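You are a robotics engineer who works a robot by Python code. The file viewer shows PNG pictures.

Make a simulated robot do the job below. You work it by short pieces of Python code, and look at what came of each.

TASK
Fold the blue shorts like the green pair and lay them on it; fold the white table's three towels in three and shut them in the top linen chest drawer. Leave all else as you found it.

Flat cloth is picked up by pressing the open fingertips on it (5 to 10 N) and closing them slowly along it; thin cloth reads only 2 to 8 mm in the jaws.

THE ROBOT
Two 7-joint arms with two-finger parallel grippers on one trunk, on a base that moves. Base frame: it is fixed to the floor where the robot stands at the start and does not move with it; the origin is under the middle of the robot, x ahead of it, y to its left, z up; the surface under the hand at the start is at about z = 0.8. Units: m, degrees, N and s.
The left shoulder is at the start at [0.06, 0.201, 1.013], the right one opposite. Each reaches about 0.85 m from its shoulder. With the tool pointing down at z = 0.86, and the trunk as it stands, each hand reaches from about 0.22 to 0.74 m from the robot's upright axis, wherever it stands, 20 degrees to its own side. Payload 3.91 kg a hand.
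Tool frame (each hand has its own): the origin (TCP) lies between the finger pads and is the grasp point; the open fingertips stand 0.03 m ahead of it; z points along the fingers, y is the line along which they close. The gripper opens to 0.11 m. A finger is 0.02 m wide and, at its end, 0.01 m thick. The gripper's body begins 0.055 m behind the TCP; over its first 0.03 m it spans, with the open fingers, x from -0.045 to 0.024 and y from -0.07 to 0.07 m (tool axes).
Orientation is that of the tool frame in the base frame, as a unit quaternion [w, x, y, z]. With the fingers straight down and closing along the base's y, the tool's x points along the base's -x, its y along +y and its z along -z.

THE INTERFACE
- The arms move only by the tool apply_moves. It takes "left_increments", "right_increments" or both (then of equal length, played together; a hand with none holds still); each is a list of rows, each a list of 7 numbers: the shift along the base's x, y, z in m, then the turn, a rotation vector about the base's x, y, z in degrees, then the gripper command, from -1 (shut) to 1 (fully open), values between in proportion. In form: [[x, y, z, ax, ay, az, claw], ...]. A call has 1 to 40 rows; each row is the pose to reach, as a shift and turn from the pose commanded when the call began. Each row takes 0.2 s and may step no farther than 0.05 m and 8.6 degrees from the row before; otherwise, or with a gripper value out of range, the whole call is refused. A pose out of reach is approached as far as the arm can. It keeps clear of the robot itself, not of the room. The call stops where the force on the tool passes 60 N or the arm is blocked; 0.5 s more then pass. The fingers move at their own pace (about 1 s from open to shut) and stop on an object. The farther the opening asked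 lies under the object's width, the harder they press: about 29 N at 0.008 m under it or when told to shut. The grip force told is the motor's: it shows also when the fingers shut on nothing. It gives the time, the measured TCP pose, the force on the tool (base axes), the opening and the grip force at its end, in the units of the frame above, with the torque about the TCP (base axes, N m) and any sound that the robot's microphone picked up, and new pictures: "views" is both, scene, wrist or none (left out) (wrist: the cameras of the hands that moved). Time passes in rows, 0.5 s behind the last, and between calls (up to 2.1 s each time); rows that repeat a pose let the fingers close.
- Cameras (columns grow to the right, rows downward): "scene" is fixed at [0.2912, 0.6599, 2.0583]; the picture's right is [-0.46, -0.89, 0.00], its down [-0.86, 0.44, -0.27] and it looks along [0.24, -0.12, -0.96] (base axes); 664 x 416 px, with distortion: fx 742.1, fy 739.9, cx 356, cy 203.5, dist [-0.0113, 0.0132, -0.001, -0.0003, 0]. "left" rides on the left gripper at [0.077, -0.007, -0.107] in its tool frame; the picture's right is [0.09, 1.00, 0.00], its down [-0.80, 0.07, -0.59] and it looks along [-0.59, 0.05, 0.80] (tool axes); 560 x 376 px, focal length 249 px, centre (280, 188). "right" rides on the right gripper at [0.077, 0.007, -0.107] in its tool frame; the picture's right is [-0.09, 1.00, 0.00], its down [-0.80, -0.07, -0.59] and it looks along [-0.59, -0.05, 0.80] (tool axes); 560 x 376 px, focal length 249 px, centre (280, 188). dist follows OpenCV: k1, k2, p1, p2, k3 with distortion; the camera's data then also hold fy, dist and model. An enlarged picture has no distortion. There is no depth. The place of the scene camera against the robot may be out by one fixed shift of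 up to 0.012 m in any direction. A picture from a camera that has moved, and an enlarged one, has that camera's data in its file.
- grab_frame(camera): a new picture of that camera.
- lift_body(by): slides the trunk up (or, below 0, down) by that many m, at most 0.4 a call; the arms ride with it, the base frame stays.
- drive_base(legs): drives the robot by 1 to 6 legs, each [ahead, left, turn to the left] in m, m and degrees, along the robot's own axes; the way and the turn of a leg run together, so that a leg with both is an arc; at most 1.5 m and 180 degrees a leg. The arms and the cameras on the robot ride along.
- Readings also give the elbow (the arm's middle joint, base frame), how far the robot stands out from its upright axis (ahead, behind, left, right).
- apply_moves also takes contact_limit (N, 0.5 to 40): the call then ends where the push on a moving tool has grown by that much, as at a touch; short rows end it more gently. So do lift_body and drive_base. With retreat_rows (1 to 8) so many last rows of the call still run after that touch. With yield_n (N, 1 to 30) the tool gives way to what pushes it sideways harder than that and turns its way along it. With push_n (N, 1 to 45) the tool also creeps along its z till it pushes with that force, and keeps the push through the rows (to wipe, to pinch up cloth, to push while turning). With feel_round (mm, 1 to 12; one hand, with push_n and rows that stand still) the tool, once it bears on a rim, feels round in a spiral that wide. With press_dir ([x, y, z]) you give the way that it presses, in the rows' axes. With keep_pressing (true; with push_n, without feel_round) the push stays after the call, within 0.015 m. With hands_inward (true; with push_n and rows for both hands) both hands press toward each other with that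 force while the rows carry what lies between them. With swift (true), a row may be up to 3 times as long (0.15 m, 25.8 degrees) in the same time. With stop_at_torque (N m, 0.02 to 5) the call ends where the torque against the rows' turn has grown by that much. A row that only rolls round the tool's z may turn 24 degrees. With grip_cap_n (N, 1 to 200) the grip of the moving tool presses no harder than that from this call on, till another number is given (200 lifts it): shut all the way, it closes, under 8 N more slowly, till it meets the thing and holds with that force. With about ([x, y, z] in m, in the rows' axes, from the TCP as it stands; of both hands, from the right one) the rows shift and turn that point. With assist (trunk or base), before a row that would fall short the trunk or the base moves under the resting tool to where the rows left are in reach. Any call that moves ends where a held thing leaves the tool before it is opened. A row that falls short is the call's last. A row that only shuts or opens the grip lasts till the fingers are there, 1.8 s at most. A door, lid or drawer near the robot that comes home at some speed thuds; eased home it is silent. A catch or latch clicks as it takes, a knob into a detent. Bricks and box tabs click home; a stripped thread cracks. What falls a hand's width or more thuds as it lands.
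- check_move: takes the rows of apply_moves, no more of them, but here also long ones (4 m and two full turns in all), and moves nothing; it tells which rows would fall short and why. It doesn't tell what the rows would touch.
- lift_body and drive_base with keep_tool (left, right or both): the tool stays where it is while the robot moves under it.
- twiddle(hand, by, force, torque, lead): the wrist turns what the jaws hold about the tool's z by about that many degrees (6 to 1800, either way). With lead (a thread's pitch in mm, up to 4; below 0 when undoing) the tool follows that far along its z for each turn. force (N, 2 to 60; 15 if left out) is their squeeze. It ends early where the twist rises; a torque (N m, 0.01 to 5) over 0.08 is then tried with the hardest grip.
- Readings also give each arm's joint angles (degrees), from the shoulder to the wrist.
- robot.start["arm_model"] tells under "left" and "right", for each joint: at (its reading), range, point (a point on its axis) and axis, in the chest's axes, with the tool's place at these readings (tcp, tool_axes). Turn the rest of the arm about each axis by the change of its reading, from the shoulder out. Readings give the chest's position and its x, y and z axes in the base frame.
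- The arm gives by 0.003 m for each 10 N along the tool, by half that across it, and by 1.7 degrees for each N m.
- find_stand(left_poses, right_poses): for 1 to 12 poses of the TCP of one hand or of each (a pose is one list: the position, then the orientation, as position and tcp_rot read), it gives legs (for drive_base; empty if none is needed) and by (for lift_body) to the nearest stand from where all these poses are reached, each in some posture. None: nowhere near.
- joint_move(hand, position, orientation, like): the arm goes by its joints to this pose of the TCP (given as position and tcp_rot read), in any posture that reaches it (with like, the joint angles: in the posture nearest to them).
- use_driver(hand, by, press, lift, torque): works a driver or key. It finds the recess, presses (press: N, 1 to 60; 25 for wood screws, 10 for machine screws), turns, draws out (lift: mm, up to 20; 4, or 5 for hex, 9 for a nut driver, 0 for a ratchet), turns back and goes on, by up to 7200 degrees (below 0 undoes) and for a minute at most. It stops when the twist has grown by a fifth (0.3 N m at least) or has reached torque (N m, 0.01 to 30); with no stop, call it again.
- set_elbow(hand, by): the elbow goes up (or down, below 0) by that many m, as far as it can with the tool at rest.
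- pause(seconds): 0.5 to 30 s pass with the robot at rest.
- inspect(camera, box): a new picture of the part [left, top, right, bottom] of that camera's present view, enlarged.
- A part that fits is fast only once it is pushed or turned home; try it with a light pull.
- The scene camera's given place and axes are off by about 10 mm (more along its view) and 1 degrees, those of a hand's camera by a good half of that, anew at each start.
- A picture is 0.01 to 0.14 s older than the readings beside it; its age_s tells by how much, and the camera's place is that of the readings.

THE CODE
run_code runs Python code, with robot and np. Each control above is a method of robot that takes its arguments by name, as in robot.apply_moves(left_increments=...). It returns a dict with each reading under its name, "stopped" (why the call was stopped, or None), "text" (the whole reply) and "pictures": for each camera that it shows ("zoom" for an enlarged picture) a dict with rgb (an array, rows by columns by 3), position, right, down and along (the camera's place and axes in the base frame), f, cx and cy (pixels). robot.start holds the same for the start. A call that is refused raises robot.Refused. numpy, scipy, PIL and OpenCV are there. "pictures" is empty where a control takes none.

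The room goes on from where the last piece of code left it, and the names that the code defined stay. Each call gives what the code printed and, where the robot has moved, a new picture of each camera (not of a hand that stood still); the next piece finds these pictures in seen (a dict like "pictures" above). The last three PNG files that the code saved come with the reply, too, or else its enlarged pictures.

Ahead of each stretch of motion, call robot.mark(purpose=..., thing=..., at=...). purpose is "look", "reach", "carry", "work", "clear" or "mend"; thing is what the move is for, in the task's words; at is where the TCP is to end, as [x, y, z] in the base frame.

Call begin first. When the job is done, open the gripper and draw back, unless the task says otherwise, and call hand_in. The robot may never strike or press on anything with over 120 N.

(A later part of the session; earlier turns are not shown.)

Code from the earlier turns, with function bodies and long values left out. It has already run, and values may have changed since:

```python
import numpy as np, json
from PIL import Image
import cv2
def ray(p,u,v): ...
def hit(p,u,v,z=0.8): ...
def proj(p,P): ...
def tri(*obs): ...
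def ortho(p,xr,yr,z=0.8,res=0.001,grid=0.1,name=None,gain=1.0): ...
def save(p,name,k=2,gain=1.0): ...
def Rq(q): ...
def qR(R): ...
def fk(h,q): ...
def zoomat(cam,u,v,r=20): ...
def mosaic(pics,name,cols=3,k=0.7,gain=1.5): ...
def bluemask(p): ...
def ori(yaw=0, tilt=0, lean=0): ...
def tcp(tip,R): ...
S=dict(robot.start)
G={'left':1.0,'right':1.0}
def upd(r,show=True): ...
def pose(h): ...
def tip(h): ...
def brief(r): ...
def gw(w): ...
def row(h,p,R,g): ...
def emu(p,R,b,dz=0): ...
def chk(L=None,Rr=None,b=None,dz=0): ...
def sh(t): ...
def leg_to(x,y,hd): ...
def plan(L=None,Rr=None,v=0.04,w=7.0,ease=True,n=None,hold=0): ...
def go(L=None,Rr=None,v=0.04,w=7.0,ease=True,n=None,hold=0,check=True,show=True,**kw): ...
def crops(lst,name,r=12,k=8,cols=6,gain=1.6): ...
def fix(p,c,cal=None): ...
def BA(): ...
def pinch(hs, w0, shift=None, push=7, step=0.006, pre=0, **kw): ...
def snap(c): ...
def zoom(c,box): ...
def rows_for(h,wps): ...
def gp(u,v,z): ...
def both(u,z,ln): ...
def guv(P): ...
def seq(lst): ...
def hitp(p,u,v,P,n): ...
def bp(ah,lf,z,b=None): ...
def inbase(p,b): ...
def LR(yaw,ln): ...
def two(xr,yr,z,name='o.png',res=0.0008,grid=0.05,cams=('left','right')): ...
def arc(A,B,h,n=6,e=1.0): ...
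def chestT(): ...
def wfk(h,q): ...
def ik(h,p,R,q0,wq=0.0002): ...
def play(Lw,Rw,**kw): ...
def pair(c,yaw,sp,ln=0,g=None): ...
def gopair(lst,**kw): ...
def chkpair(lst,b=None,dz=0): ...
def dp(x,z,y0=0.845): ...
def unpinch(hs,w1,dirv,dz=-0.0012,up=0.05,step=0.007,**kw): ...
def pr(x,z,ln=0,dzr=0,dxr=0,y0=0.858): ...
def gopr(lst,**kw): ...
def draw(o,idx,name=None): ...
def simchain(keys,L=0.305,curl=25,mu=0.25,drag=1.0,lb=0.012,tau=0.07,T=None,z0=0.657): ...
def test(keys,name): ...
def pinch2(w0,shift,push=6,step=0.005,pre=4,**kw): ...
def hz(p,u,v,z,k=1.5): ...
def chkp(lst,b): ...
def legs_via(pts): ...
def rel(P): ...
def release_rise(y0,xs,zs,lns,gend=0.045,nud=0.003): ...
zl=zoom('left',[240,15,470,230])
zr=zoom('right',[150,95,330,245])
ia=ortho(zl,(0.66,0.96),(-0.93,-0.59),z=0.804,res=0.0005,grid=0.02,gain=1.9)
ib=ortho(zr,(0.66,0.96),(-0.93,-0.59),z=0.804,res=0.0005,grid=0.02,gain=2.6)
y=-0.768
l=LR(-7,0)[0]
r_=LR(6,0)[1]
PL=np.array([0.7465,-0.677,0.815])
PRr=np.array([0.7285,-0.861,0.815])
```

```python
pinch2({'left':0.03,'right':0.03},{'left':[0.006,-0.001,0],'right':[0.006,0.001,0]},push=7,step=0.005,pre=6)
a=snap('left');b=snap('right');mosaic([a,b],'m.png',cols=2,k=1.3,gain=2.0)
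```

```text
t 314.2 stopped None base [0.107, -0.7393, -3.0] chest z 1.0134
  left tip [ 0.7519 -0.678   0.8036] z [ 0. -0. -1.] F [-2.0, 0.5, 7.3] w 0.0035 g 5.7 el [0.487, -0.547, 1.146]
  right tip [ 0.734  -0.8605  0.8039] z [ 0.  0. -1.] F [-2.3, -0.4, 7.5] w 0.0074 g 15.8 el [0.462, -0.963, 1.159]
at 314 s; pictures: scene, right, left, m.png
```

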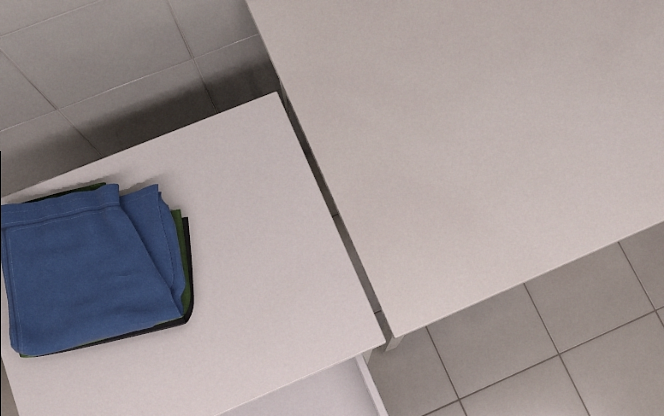

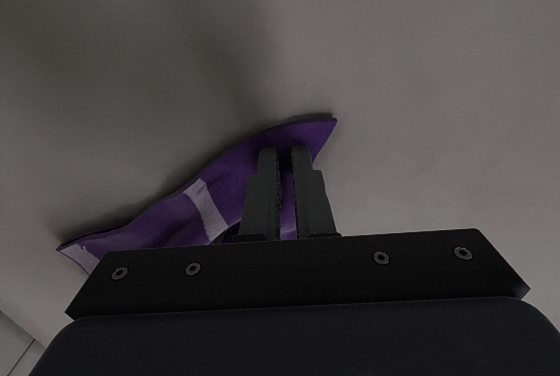

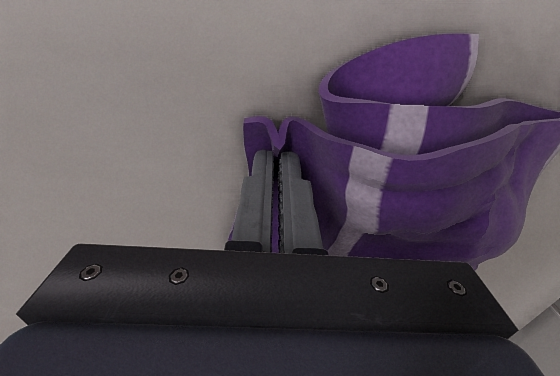

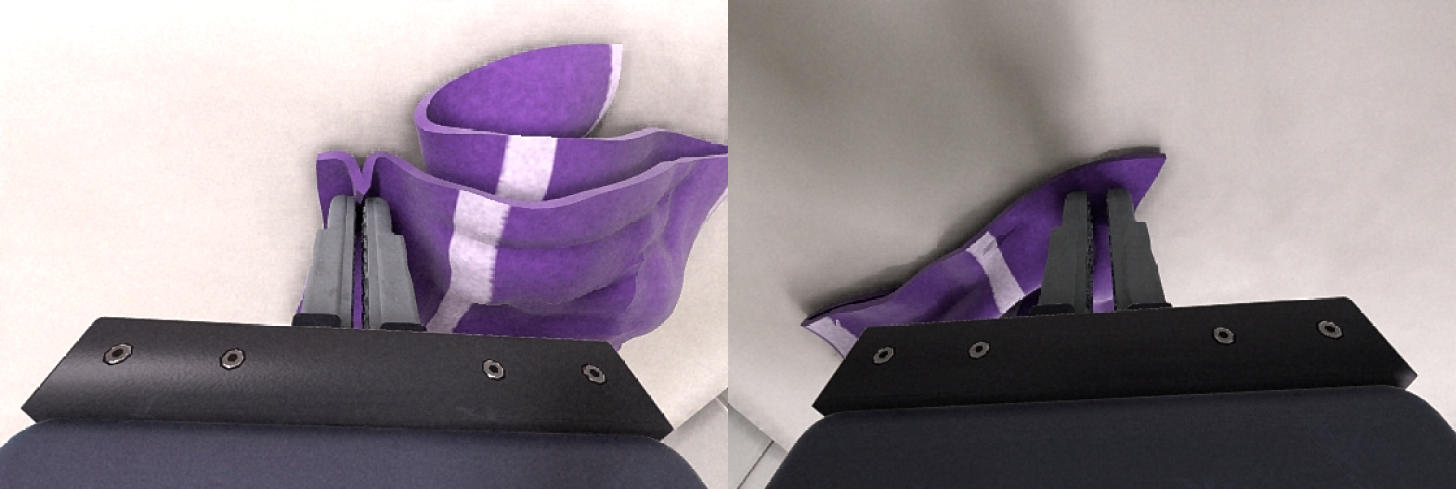

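```python
save(zoom('right',[230,100,350,190]),'zr.png',k=2,gain=3.5)
save(zoom('left',[220,100,340,190]),'zl.png',k=1.5,gain=2.0)
```

```text
at 314 s; pictures: zr.png, zl.png
```

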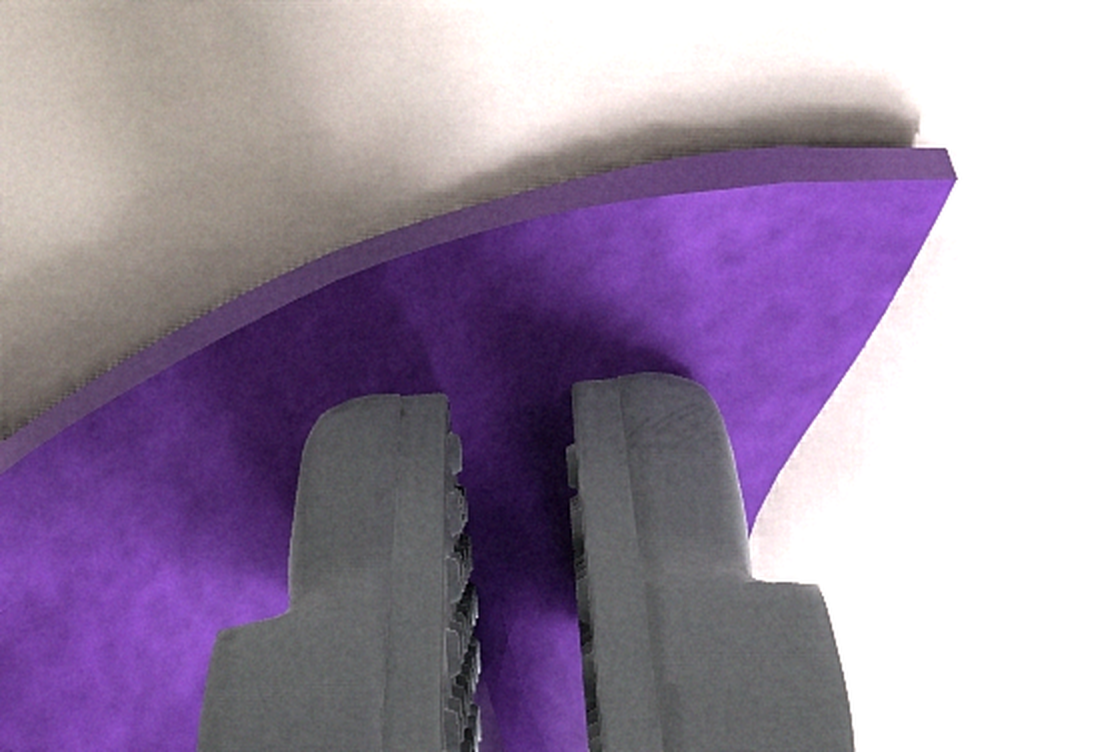

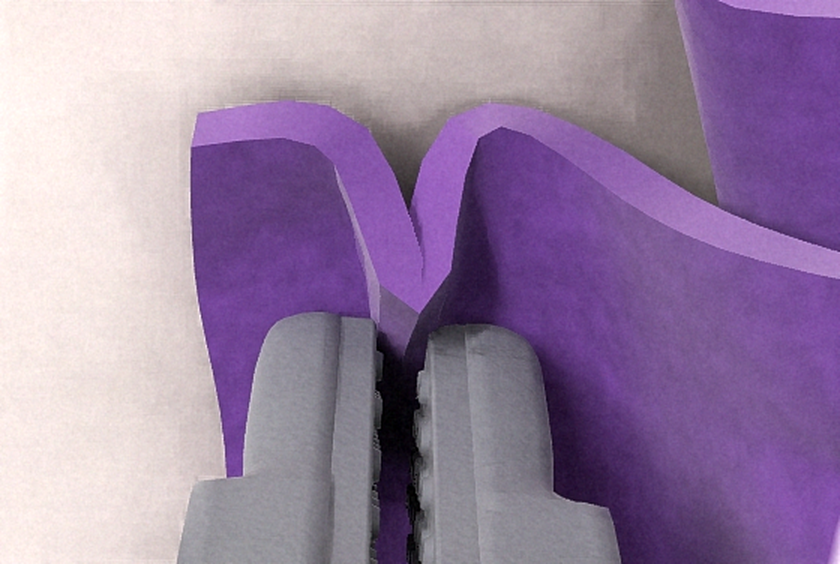

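```python
robot.mark(purpose='work',thing='purple towel',at=[0.865,-0.768,1.27])
go([(tip('left')+[0.003,0,0.032],None,None)],[(tip('right')+[0.005,0,0.032],None,None)],v=0.02)
a=snap('left');b=snap('right');mosaic([a,b],'m.png',cols=2,k=1.3,gain=2.0)
save(zoom('right',[220,80,360,190]),'zr.png',k=1.5,gain=3.0)
```

```text
t 315.6 stopped None base [0.1071, -0.7393, -3.0] chest z 1.0133
  left tip [ 0.756  -0.6789  0.8329] z [ 0. -0. -1.] F [-0.1, 0.1, -0.4] w 0.0031 g 4.7 el [0.482, -0.548, 1.157]
  right tip [ 0.7398 -0.86    0.8328] z [ 0.  0. -1.] F [0.0, -0.2, -0.2] w 0.007 g 13.4 el [0.457, -0.961, 1.168]
at 316 s; pictures: scene, right, left, m.png, zr.png
```

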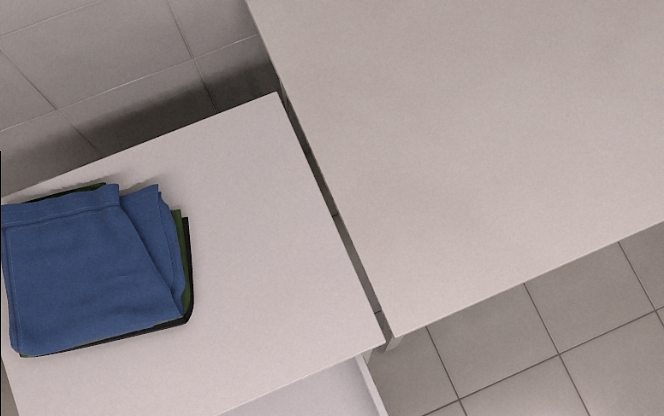

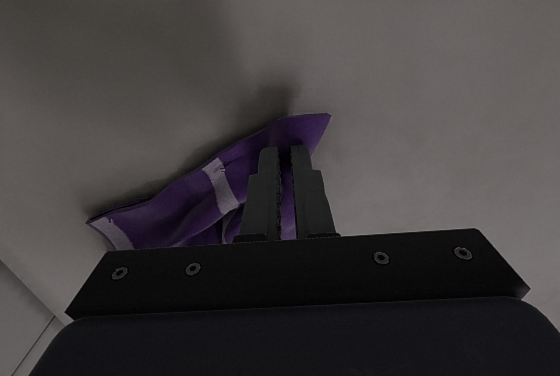

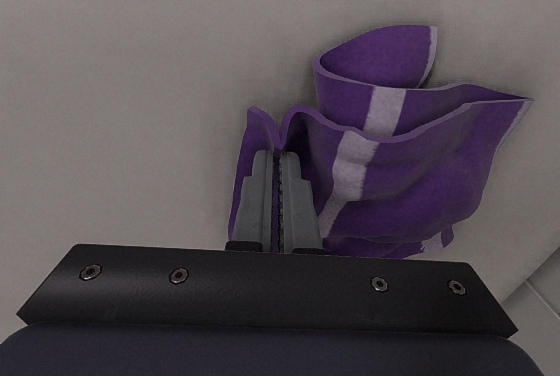

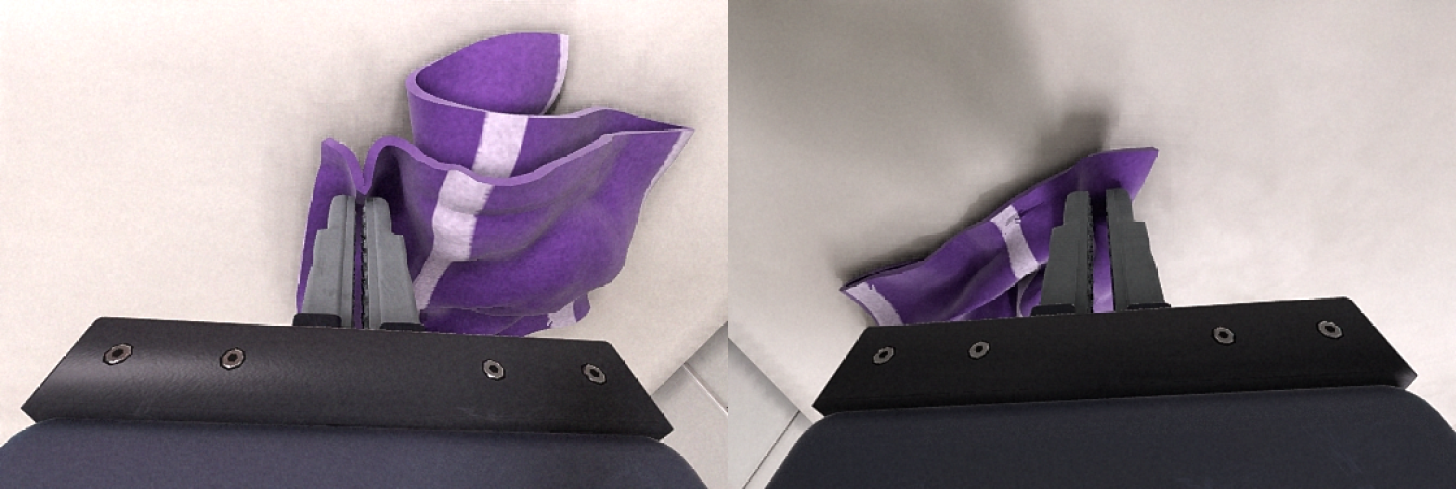

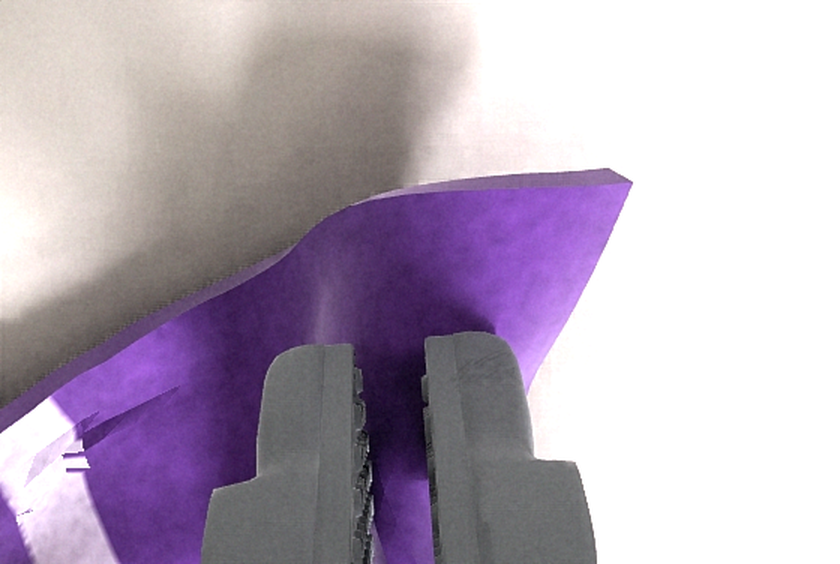

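```python
sp=0.183
gopair([((0.77,-0.768,0.92),-4,sp,6),((0.80,-0.765,1.03),-3,sp,22),((0.835,-0.763,1.15),-3,sp,42),((0.86,-0.762,1.25),-3,sp,57)],v=0.03,w=5)
a=snap('left');b=snap('right');mosaic([a,b],'m.png',cols=2,k=1.3,gain=2.0)
```

```text
t 319.7 stopped None base [0.1071, -0.7393, -3.0] chest z 1.0133
  left tip [ 0.8648 -0.6698  1.2499] z [ 0.84 -0.04 -0.54] F [-0.6, 0.1, -2.1] w 0.0031 g 4.6 el [0.393, -0.549, 1.273]
  right tip [ 0.8553 -0.8539  1.25  ] z [ 0.84 -0.05 -0.55] F [0.5, 2.9, -0.6] w 0.0035 g 3.3 el [0.377, -0.932, 1.27]
at 321 s; pictures: scene, right, left, m.png
```

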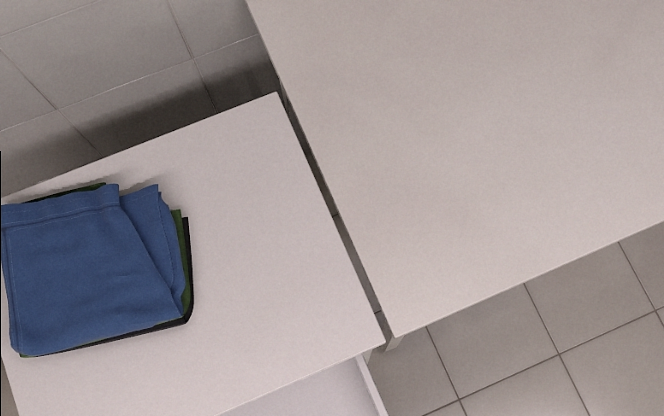

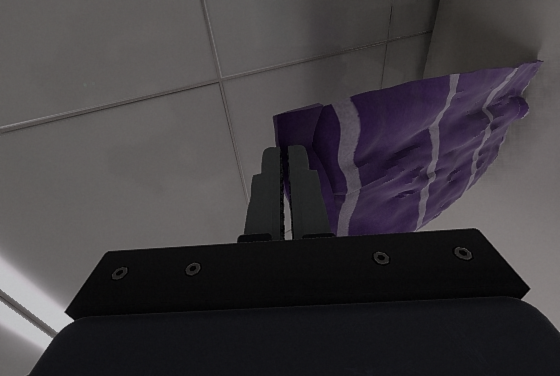

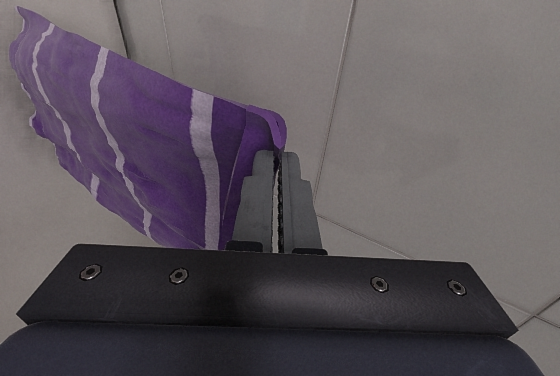

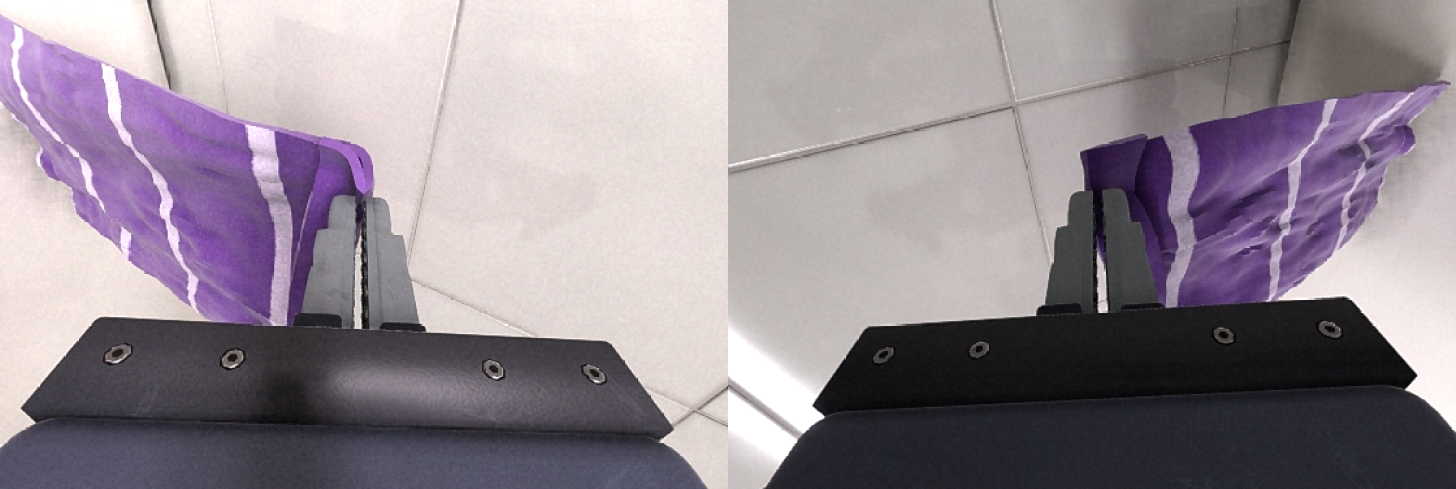

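```python
def front(p,x0,yr,zr,res=0.001,gain=2,yaw=-3,yc=-0.762):
    ys=np.arange(yr[1],yr[0],-res);zs=np.arange(zr[1],zr[0],-res)
    Z,Y=np.meshgrid(zs,ys,indexing='ij');X=x0-(Y-yc)*np.tan(np.radians(yaw));P=np.stack([X,Y,Z],-1)
    uv=np.nan_to_num(proj(p,P),nan=-99).astype(np.float32)
    im=cv2.remap(np.ascontiguousarray(p['rgb']),uv[...,0],uv[...,1],cv2.INTER_CUBIC)
    im=np.clip(im.astype(float)*gain,0,255).astype(np.uint8)
    for z in np.arange(np.ceil(zr[0]/.05)*.05,zr[1],.05):
        r=int((zr[1]-z)/res);cv2.line(im,(0,r),(15,r),(255,255,0),1);cv2.putText(im,f'{z:.2f}',(16,r+4),0,0.4,(255,255,0),1)
    for y in np.arange(np.ceil(yr[0]/.05)*.05,yr[1],.05):
        c=int((yr[1]-y)/res);cv2.line(im,(c,0),(c,im.shape[0]),(255,255,0),1);cv2.putText(im,f'{y:.2f}',(c+2,12),0,0.35,(255,255,0),1)
    return im
zl=zoom('left',[0,0,300,260]);zr=zoom('right',[260,40,560,250])
Image.fromarray(np.hstack([front(zl,0.868,(-0.96,-0.56),(0.76,1.3),0.0008,1.9),front(zr,0.868,(-0.96,-0.56),(0.76,1.3),0.0008,2.5)])).save('o.png')
save(zoom('left',[0,0,170,230]),'zl.png',k=2,gain=1.8);save(zoom('right',[400,50,560,240]),'zr.png',k=2,gain=2.6)
```

```text
at 324 s; pictures: o.png, zl.png, zr.png
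```

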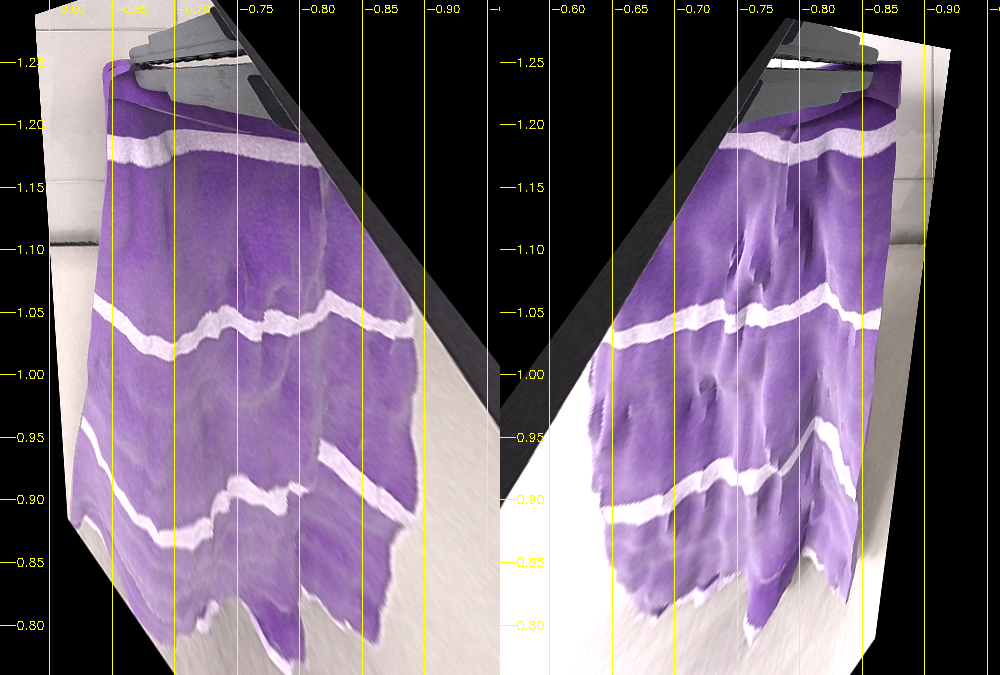

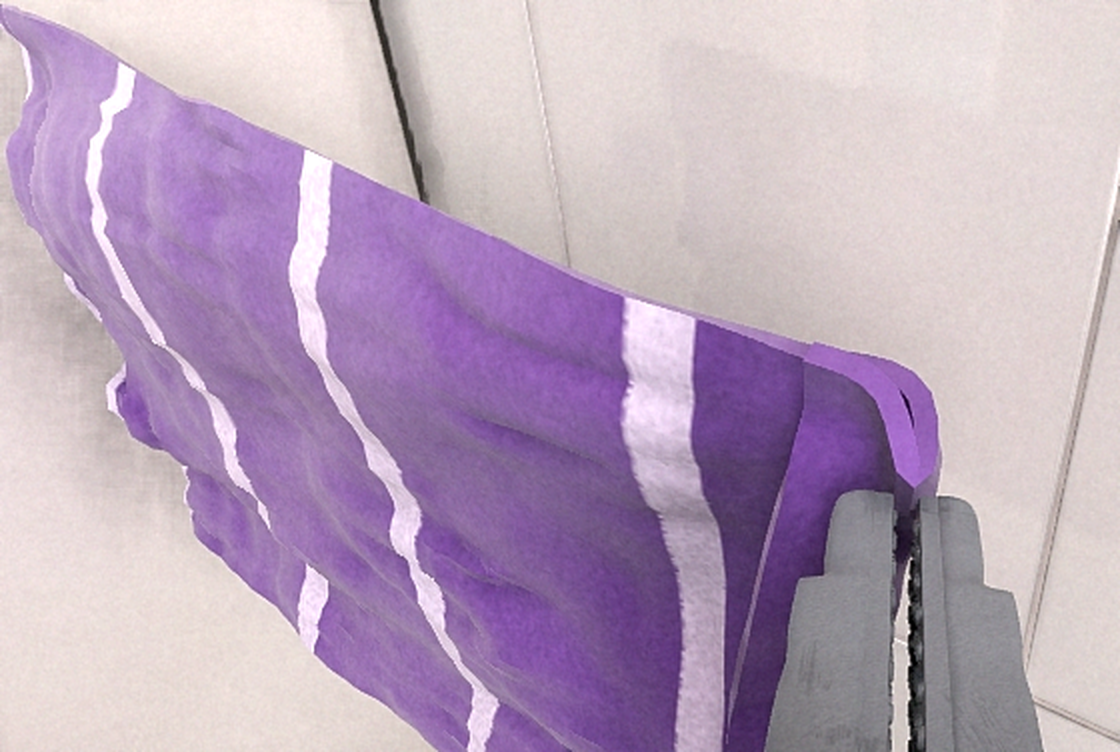

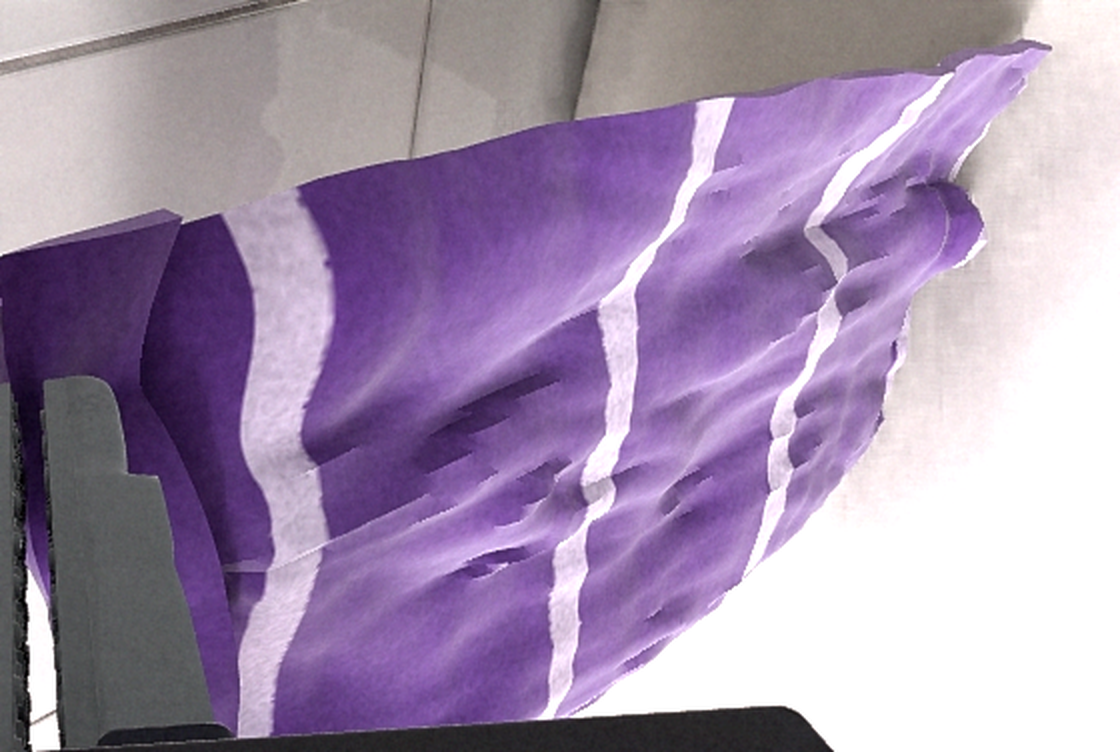

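```python
robot.mark(purpose='work',thing='purple towel',at=[0.415,-0.74,0.865])
def yy(x): return -0.762+(0.86-x)*0.052
gopair([((x,yy(x),z),-3,sp,ln) for x,z,ln in[(0.825,1.23,52),(0.75,1.155,40),(0.67,1.07,27),(0.575,0.965,12),(0.49,0.88,3),(0.445,0.847,0),(0.41,0.838,0)]],v=0.045,w=7)
two((0.33,0.95),(-0.95,-0.55),0.804,res=0.0008,grid=0.05)
a=snap('left');b=snap('right');mosaic([a,b],'m.png',cols=2,k=1.3,gain=2.0)
```

```text
t 327.3 stopped None base [0.1071, -0.7393, -3.0] chest z 1.0133
  left tip [ 0.4138 -0.6472  0.8379] z [-0.  0. -1.] F [0.0, 0.2, 0.0] w 0.0031 g 4.1 el [0.307, -0.489, 1.321]
  right tip [ 0.4045 -0.8305  0.8379] z [-0.  0. -1.] F [0.2, -0.3, -0.1] w 0.0031 g 3.0 el [0.29, -0.981, 1.322]
at 327 s; pictures: scene, right, left, o.png, m.png
```

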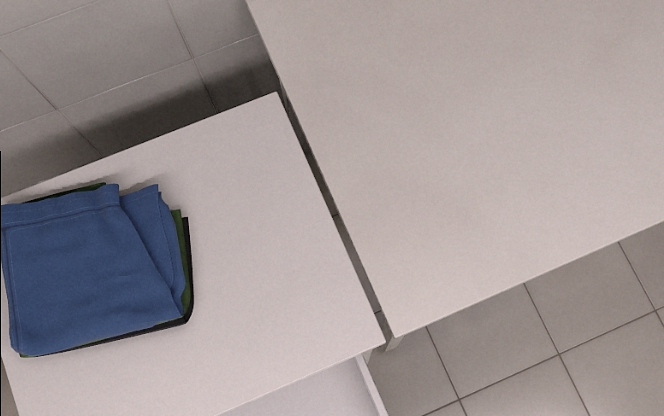

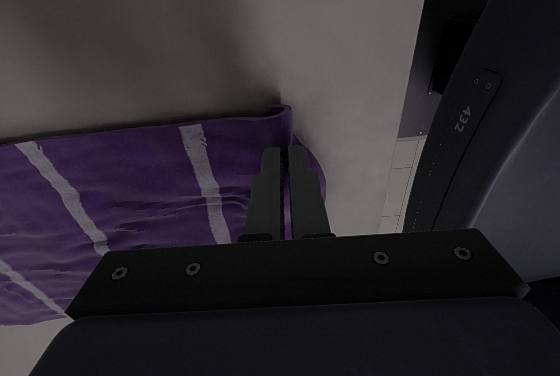

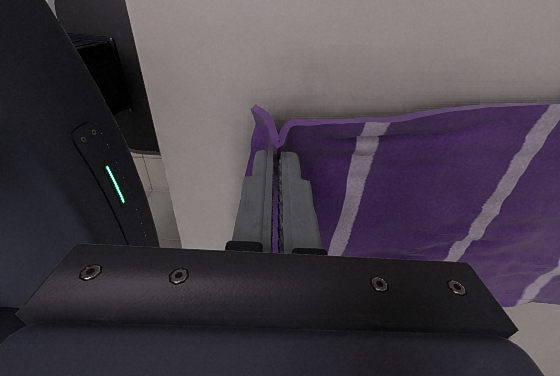

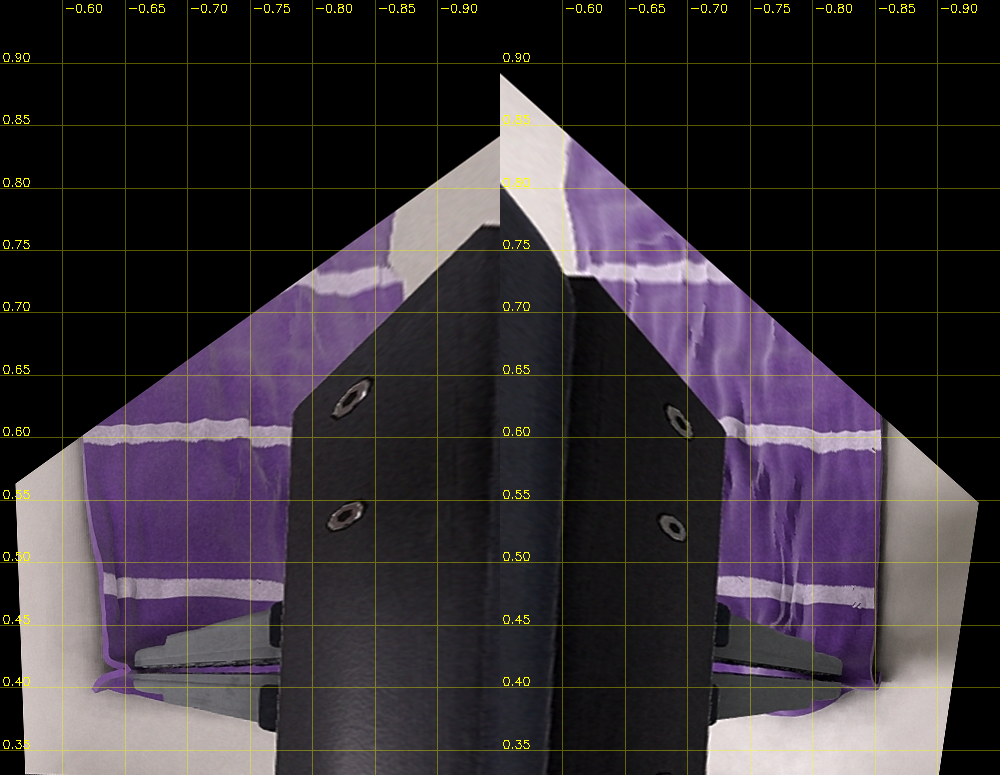

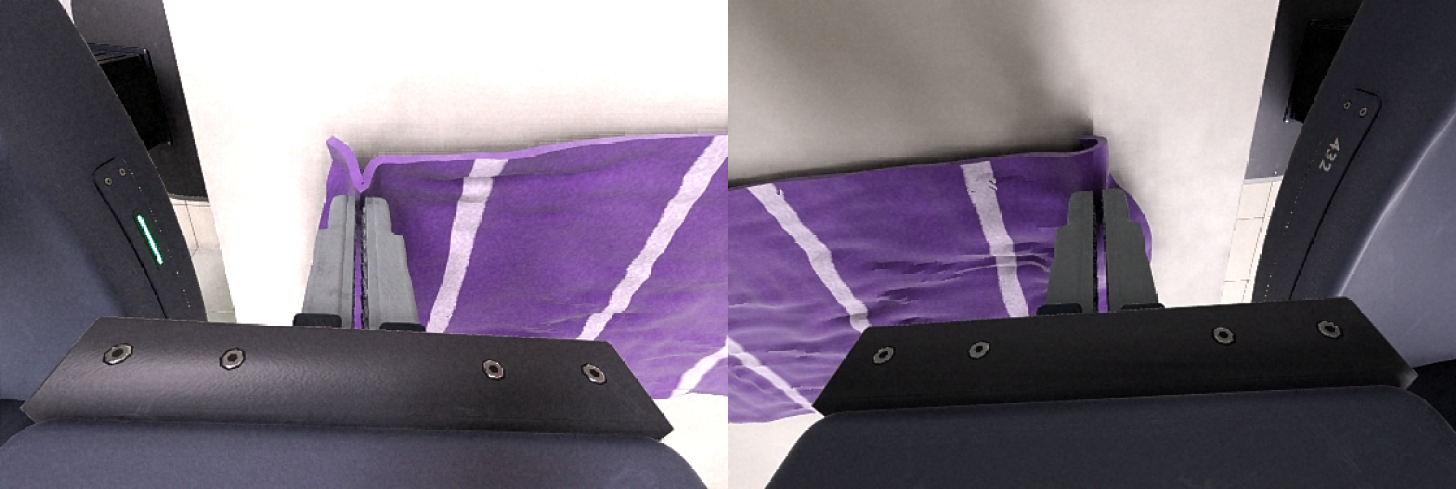

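```python
zr=zoom('right',[230,85,350,205]);zl=zoom('left',[220,85,340,205])
save(zr,'zr.png',k=1.8,gain=3.6);save(zl,'zl.png',k=1.5,gain=2.0)
```

```text
at 327 s; pictures: zr.png, zl.png
```

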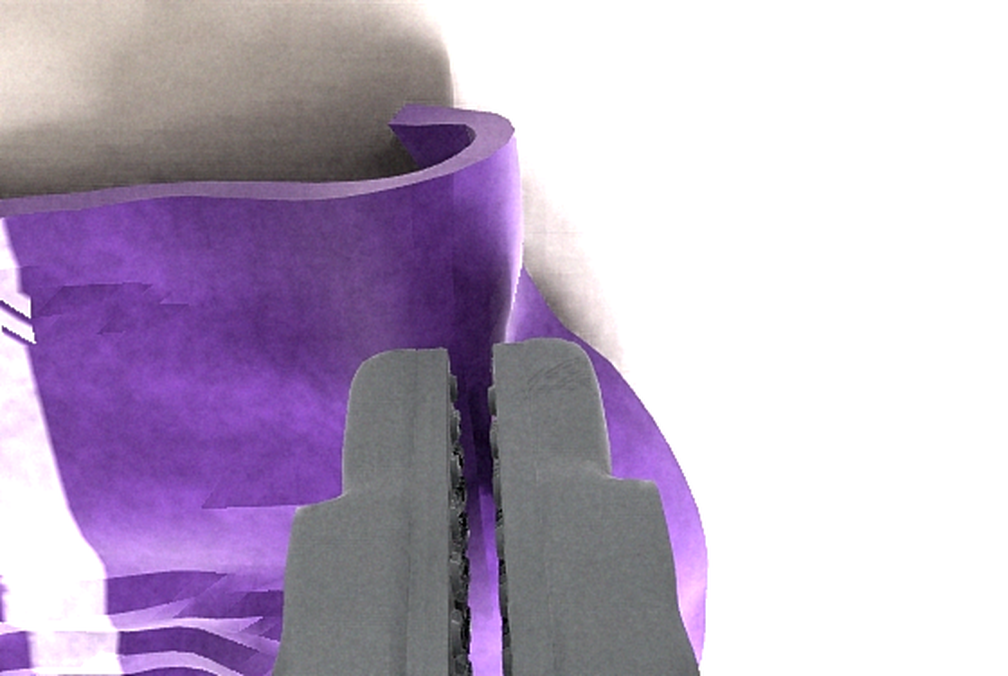

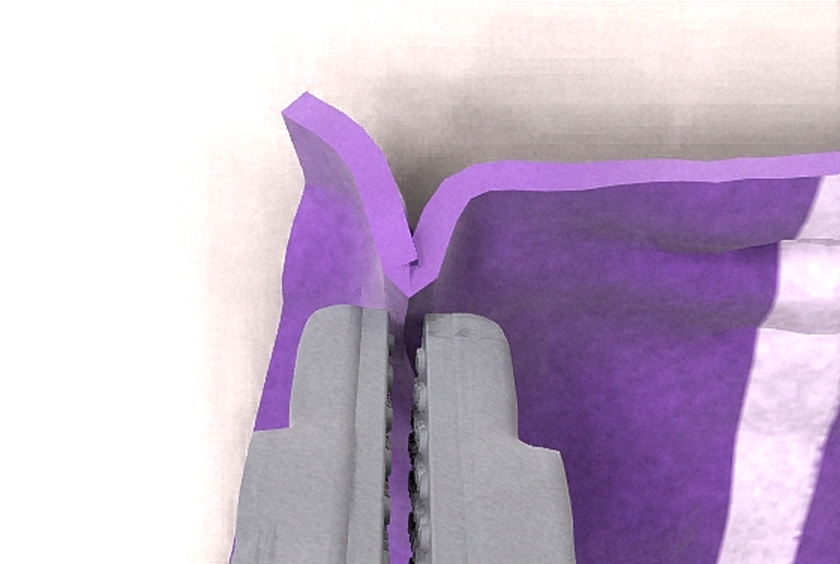

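```python
robot.mark(purpose='work',thing='purple towel',at=[0.41,-0.74,0.835])
tl=tip('left');tr=tip('right');Lr=LR(-3,0)[0]
def RR(ln): return LR(-3,ln)[1]
Lw=[((tl[0]+dx,tl[1],z),Lr,g) for dx,z,g in[(-0.001,0.836,-1),(-0.003,0.833,-1),(-0.005,0.829,-1),(-0.007,0.824,-1),(-0.007,0.818,-1),(-0.004,0.811,-1),(-0.002,0.8055,-1),(-0.002,0.8043,-1),
   (-0.002,0.8043,gw(0.012)),(-0.006,0.8043,gw(0.019)),(-0.010,0.8043,gw(0.026)),(-0.013,0.8043,gw(0.032)),(-0.016,0.8045,gw(0.032)),(-0.016,0.812,gw(0.032)),(-0.012,0.83,gw(0.034))]]
Rw=[((tr[0]+dx,tr[1],z),RR(ln),g) for dx,z,ln,g in[(-0.001,0.838,-5,-1),(-0.003,0.838,-13,-1),(-0.006,0.837,-21,-1),(-0.008,0.835,-29,-1),(-0.009,0.831,-36,-1),(-0.007,0.825,-38,-1),(-0.003,0.819,-38,-1),(0.0,0.8165,-38,-1),
   (0.0,0.8175,-38,gw(0.012)),(0.0,0.819,-38,gw(0.018)),(0.0,0.821,-38,gw(0.02)),(0.002,0.824,-37,gw(0.02)),(0.006,0.83,-33,gw(0.022)),(0.012,0.84,-27,gw(0.025)),(0.02,0.853,-20,gw(0.03))]]
play(Lw,Rw)
a=snap('left');b=snap('right');mosaic([a,b],'m.png',cols=2,k=1.3,gain=2.0)
```

```text
t 329.1 stopped stopped in row 7 (right hand): the held thing left the tool; the commanded pose is now the measured one base [0.1071, -0.7393, -3.0] chest z 1.0133
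  left tip [ 0.4118 -0.6471  0.807 ] z [-0.  0. -1.] F [-0.3, 0.0, 0.4] w 0.0031 g 4.5 el [0.333, -0.509, 1.311]
  right tip [ 0.4004 -0.8306  0.8203] z [-0.62  0.04 -0.79] F [-0.7, -1.0, 0.1] w 0.0 g 22.6 el [0.402, -0.987, 1.242]
at 329 s; pictures: scene, right, left, m.png
```

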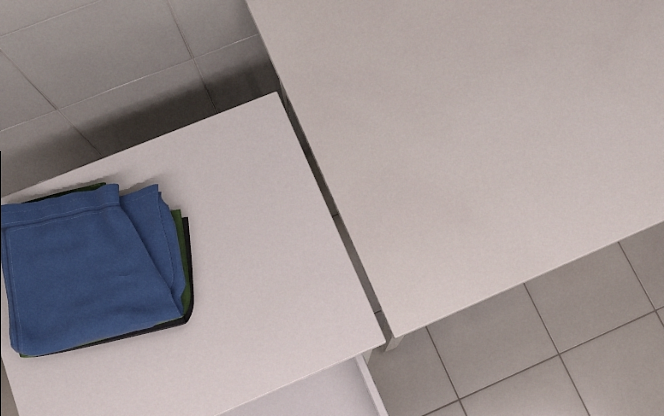

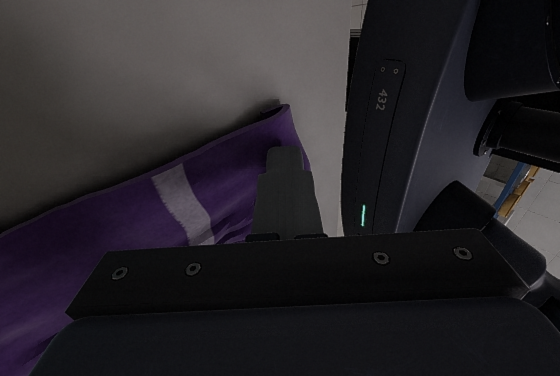

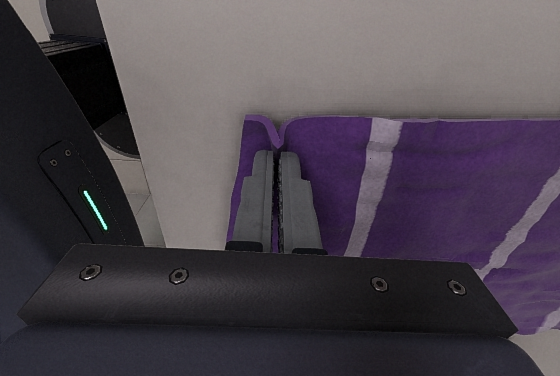

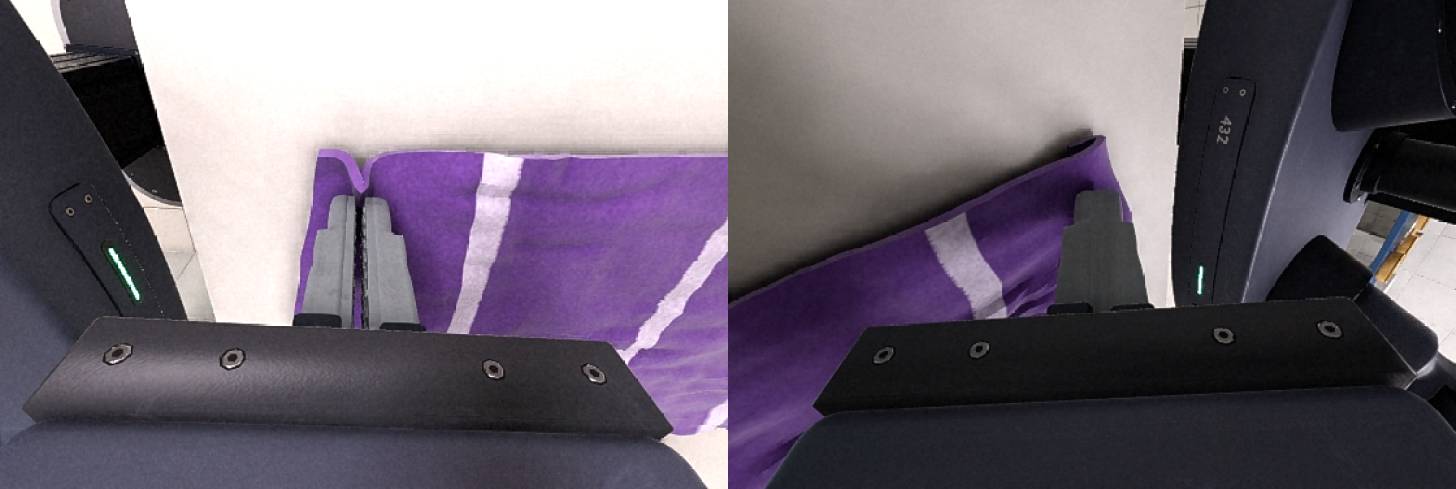

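```python
G['left']=-1;G['right']=-1
robot.mark(purpose='clear',thing='purple towel',at=[0.42,-0.74,0.87])
tl=tip('left');tr=tip('right')
Lw=[((tl[0]+dx,tl[1],z),Lr,g) for dx,z,g in[(0,0.8043,-1),(0,0.8043,gw(0.012)),(-0.004,0.8043,gw(0.019)),(-0.008,0.8043,gw(0.026)),(-0.011,0.8043,gw(0.032)),(-0.014,0.8045,gw(0.032)),(-0.014,0.812,gw(0.032)),(-0.008,0.83,gw(0.034))]]
Rw=[((tr[0]+dx,tr[1],z),RR(ln),g) for dx,z,ln,g in[(0.002,0.824,-37,-1),(0.004,0.828,-34,-1),(0.006,0.832,-30,-0.9),(0.008,0.836,-25,-0.8),(0.01,0.84,-20,-0.7),(0.012,0.843,-15,-0.6),(0.015,0.846,-10,-0.5),(0.02,0.85,-6,-0.4)]]
play(Lw,Rw)
robot.mark(purpose='reach',thing='purple towel',at=[0.68,-0.74,0.95])
gopair([((0.50,-0.738,0.90),-2,0.186,0,gw(0.045)),((0.67,-0.738,0.94),-1,0.19,0,gw(0.045))],v=0.045)
two((0.35,0.90),(-0.92,-0.56),0.804,res=0.0007,grid=0.05)
a=snap('left');b=snap('right');mosaic([a,b],'m.png',cols=2,k=1.3,gain=2.0)
```

```text
t 331.3 stopped None base [0.1071, -0.7393, -3.0] chest z 1.0133
  left tip [ 0.4038 -0.6471  0.8303] z [ 0.  0. -1.] F [-0.1, 0.2, -0.2] w 0.0351 g 0.1 el [0.309, -0.493, 1.321]
  right tip [ 0.4204 -0.8305  0.8497] z [-0.1   0.01 -0.99] F [-0.2, -0.7, 0.0] w 0.0331 g 0.1 el [0.304, -0.991, 1.314]
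t 333.6 stopped None base [0.107, -0.7393, -3.0] chest z 1.0133
  left tip [ 0.6719 -0.6429  0.9398] z [-0. -0. -1.] F [-0.4, 0.0, -0.1] w 0.0452 g 0.2 el [0.401, -0.507, 1.263]
  right tip [ 0.6686 -0.8332  0.9398] z [-0.   -0.01 -1.  ] F [-0.1, -0.1, -0.2] w 0.0449 g 0.0 el [0.394, -0.963, 1.254]
at 334 s; pictures: scene, right, left, o.png, m.png
```

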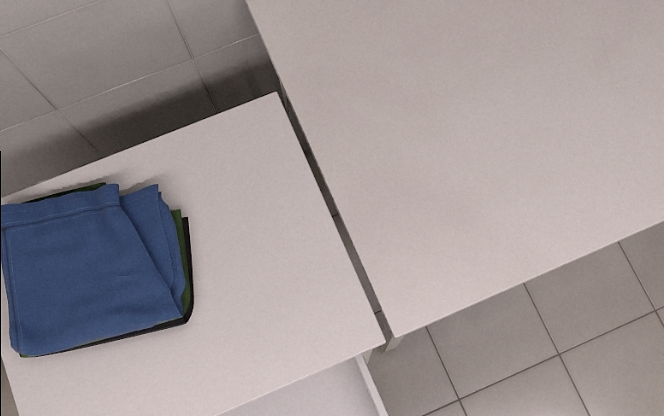

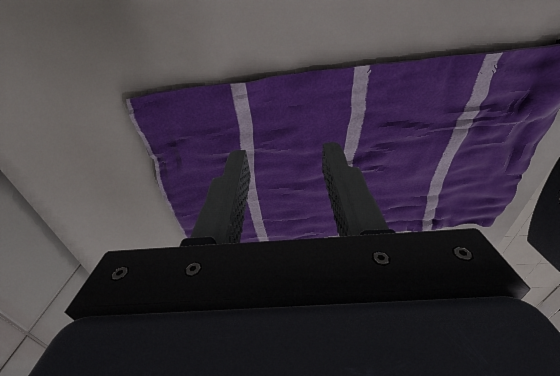

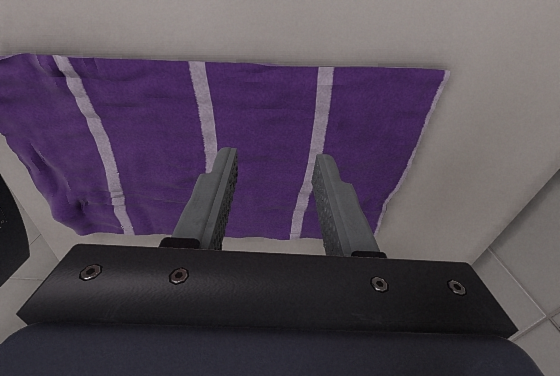

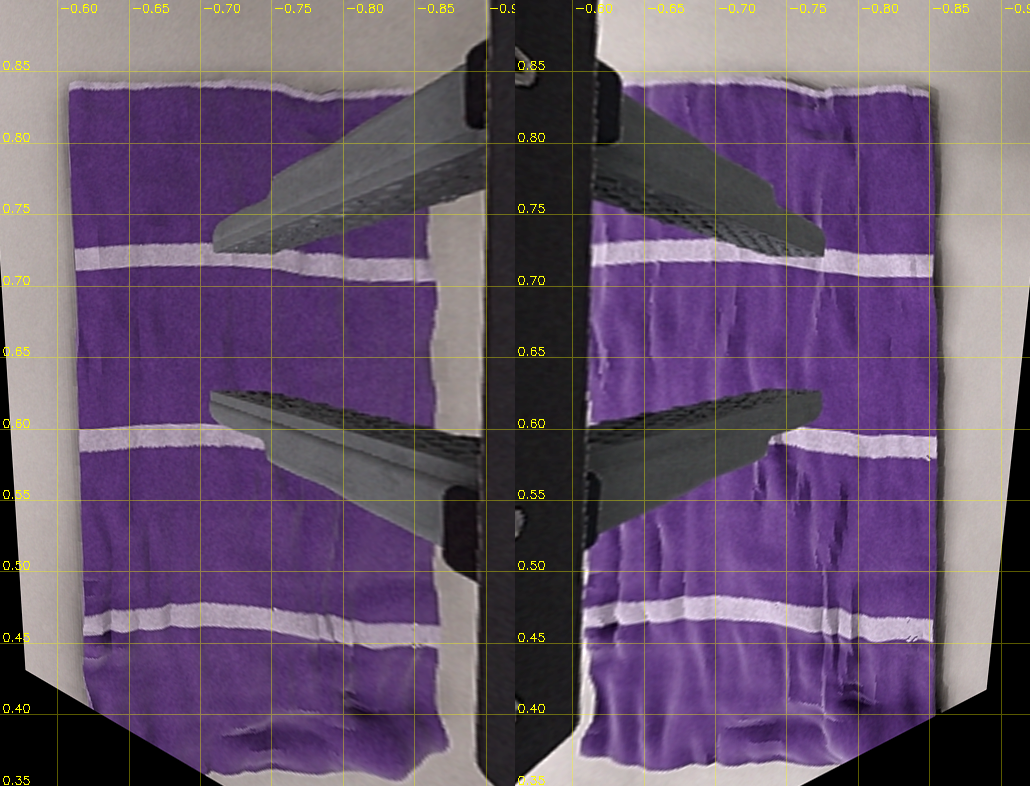

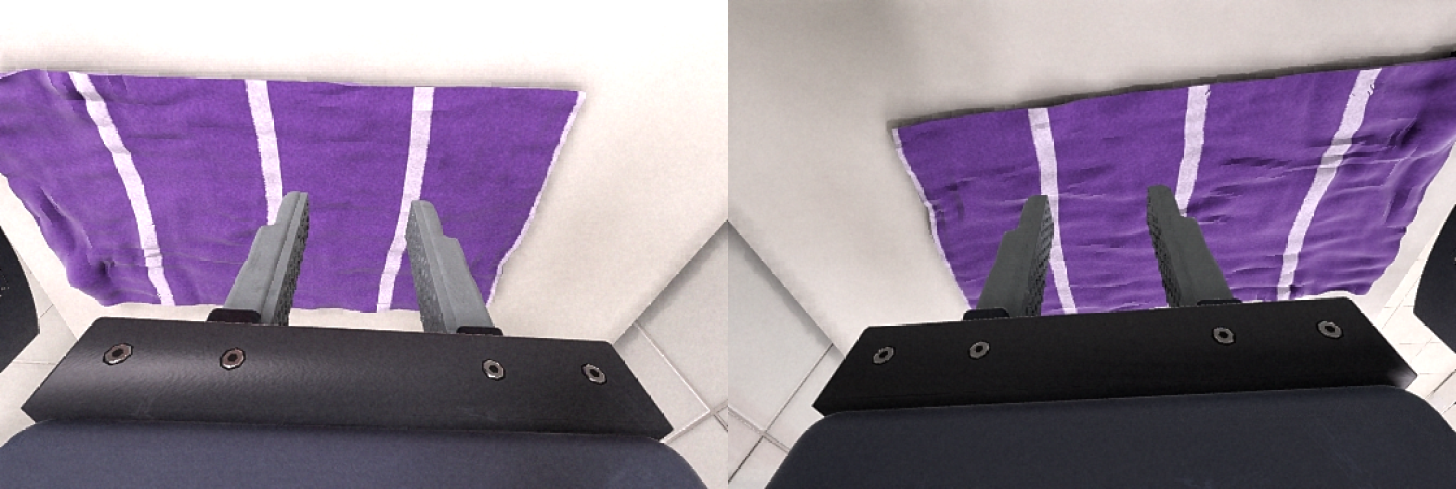

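```python
robot.mark(purpose='reach',thing='purple towel',at=[0.682,-0.734,0.834])
l,r_=LR(-1.9,0)
go([((0.685,-0.642,0.813),l,None)],[((0.679,-0.826,0.813),r_,None)],v=0.04,show=False)
pinch(['left','right'],0.045,push=7,step=0.006,pre=5)
a=snap('left');b=snap('right');mosaic([a,b],'m.png',cols=2,k=1.3,gain=2.0)
```

```text
t 344.8 stopped None base [0.1071, -0.7393, -3.0] chest z 1.0134
  left tip [ 0.6855 -0.6423  0.8034] z [ 0.01 -0.   -1.  ] F [-0.5, 1.1, 8.1] w 0.007 g 4.3 el [0.451, -0.519, 1.209]
  right tip [ 0.6791 -0.8258  0.8037] z [ 0.01  0.   -1.  ] F [0.2, -0.2, 6.9] w 0.0043 g 29.5 el [0.438, -0.951, 1.201]
at 345 s; pictures: scene, right, left, m.png
```

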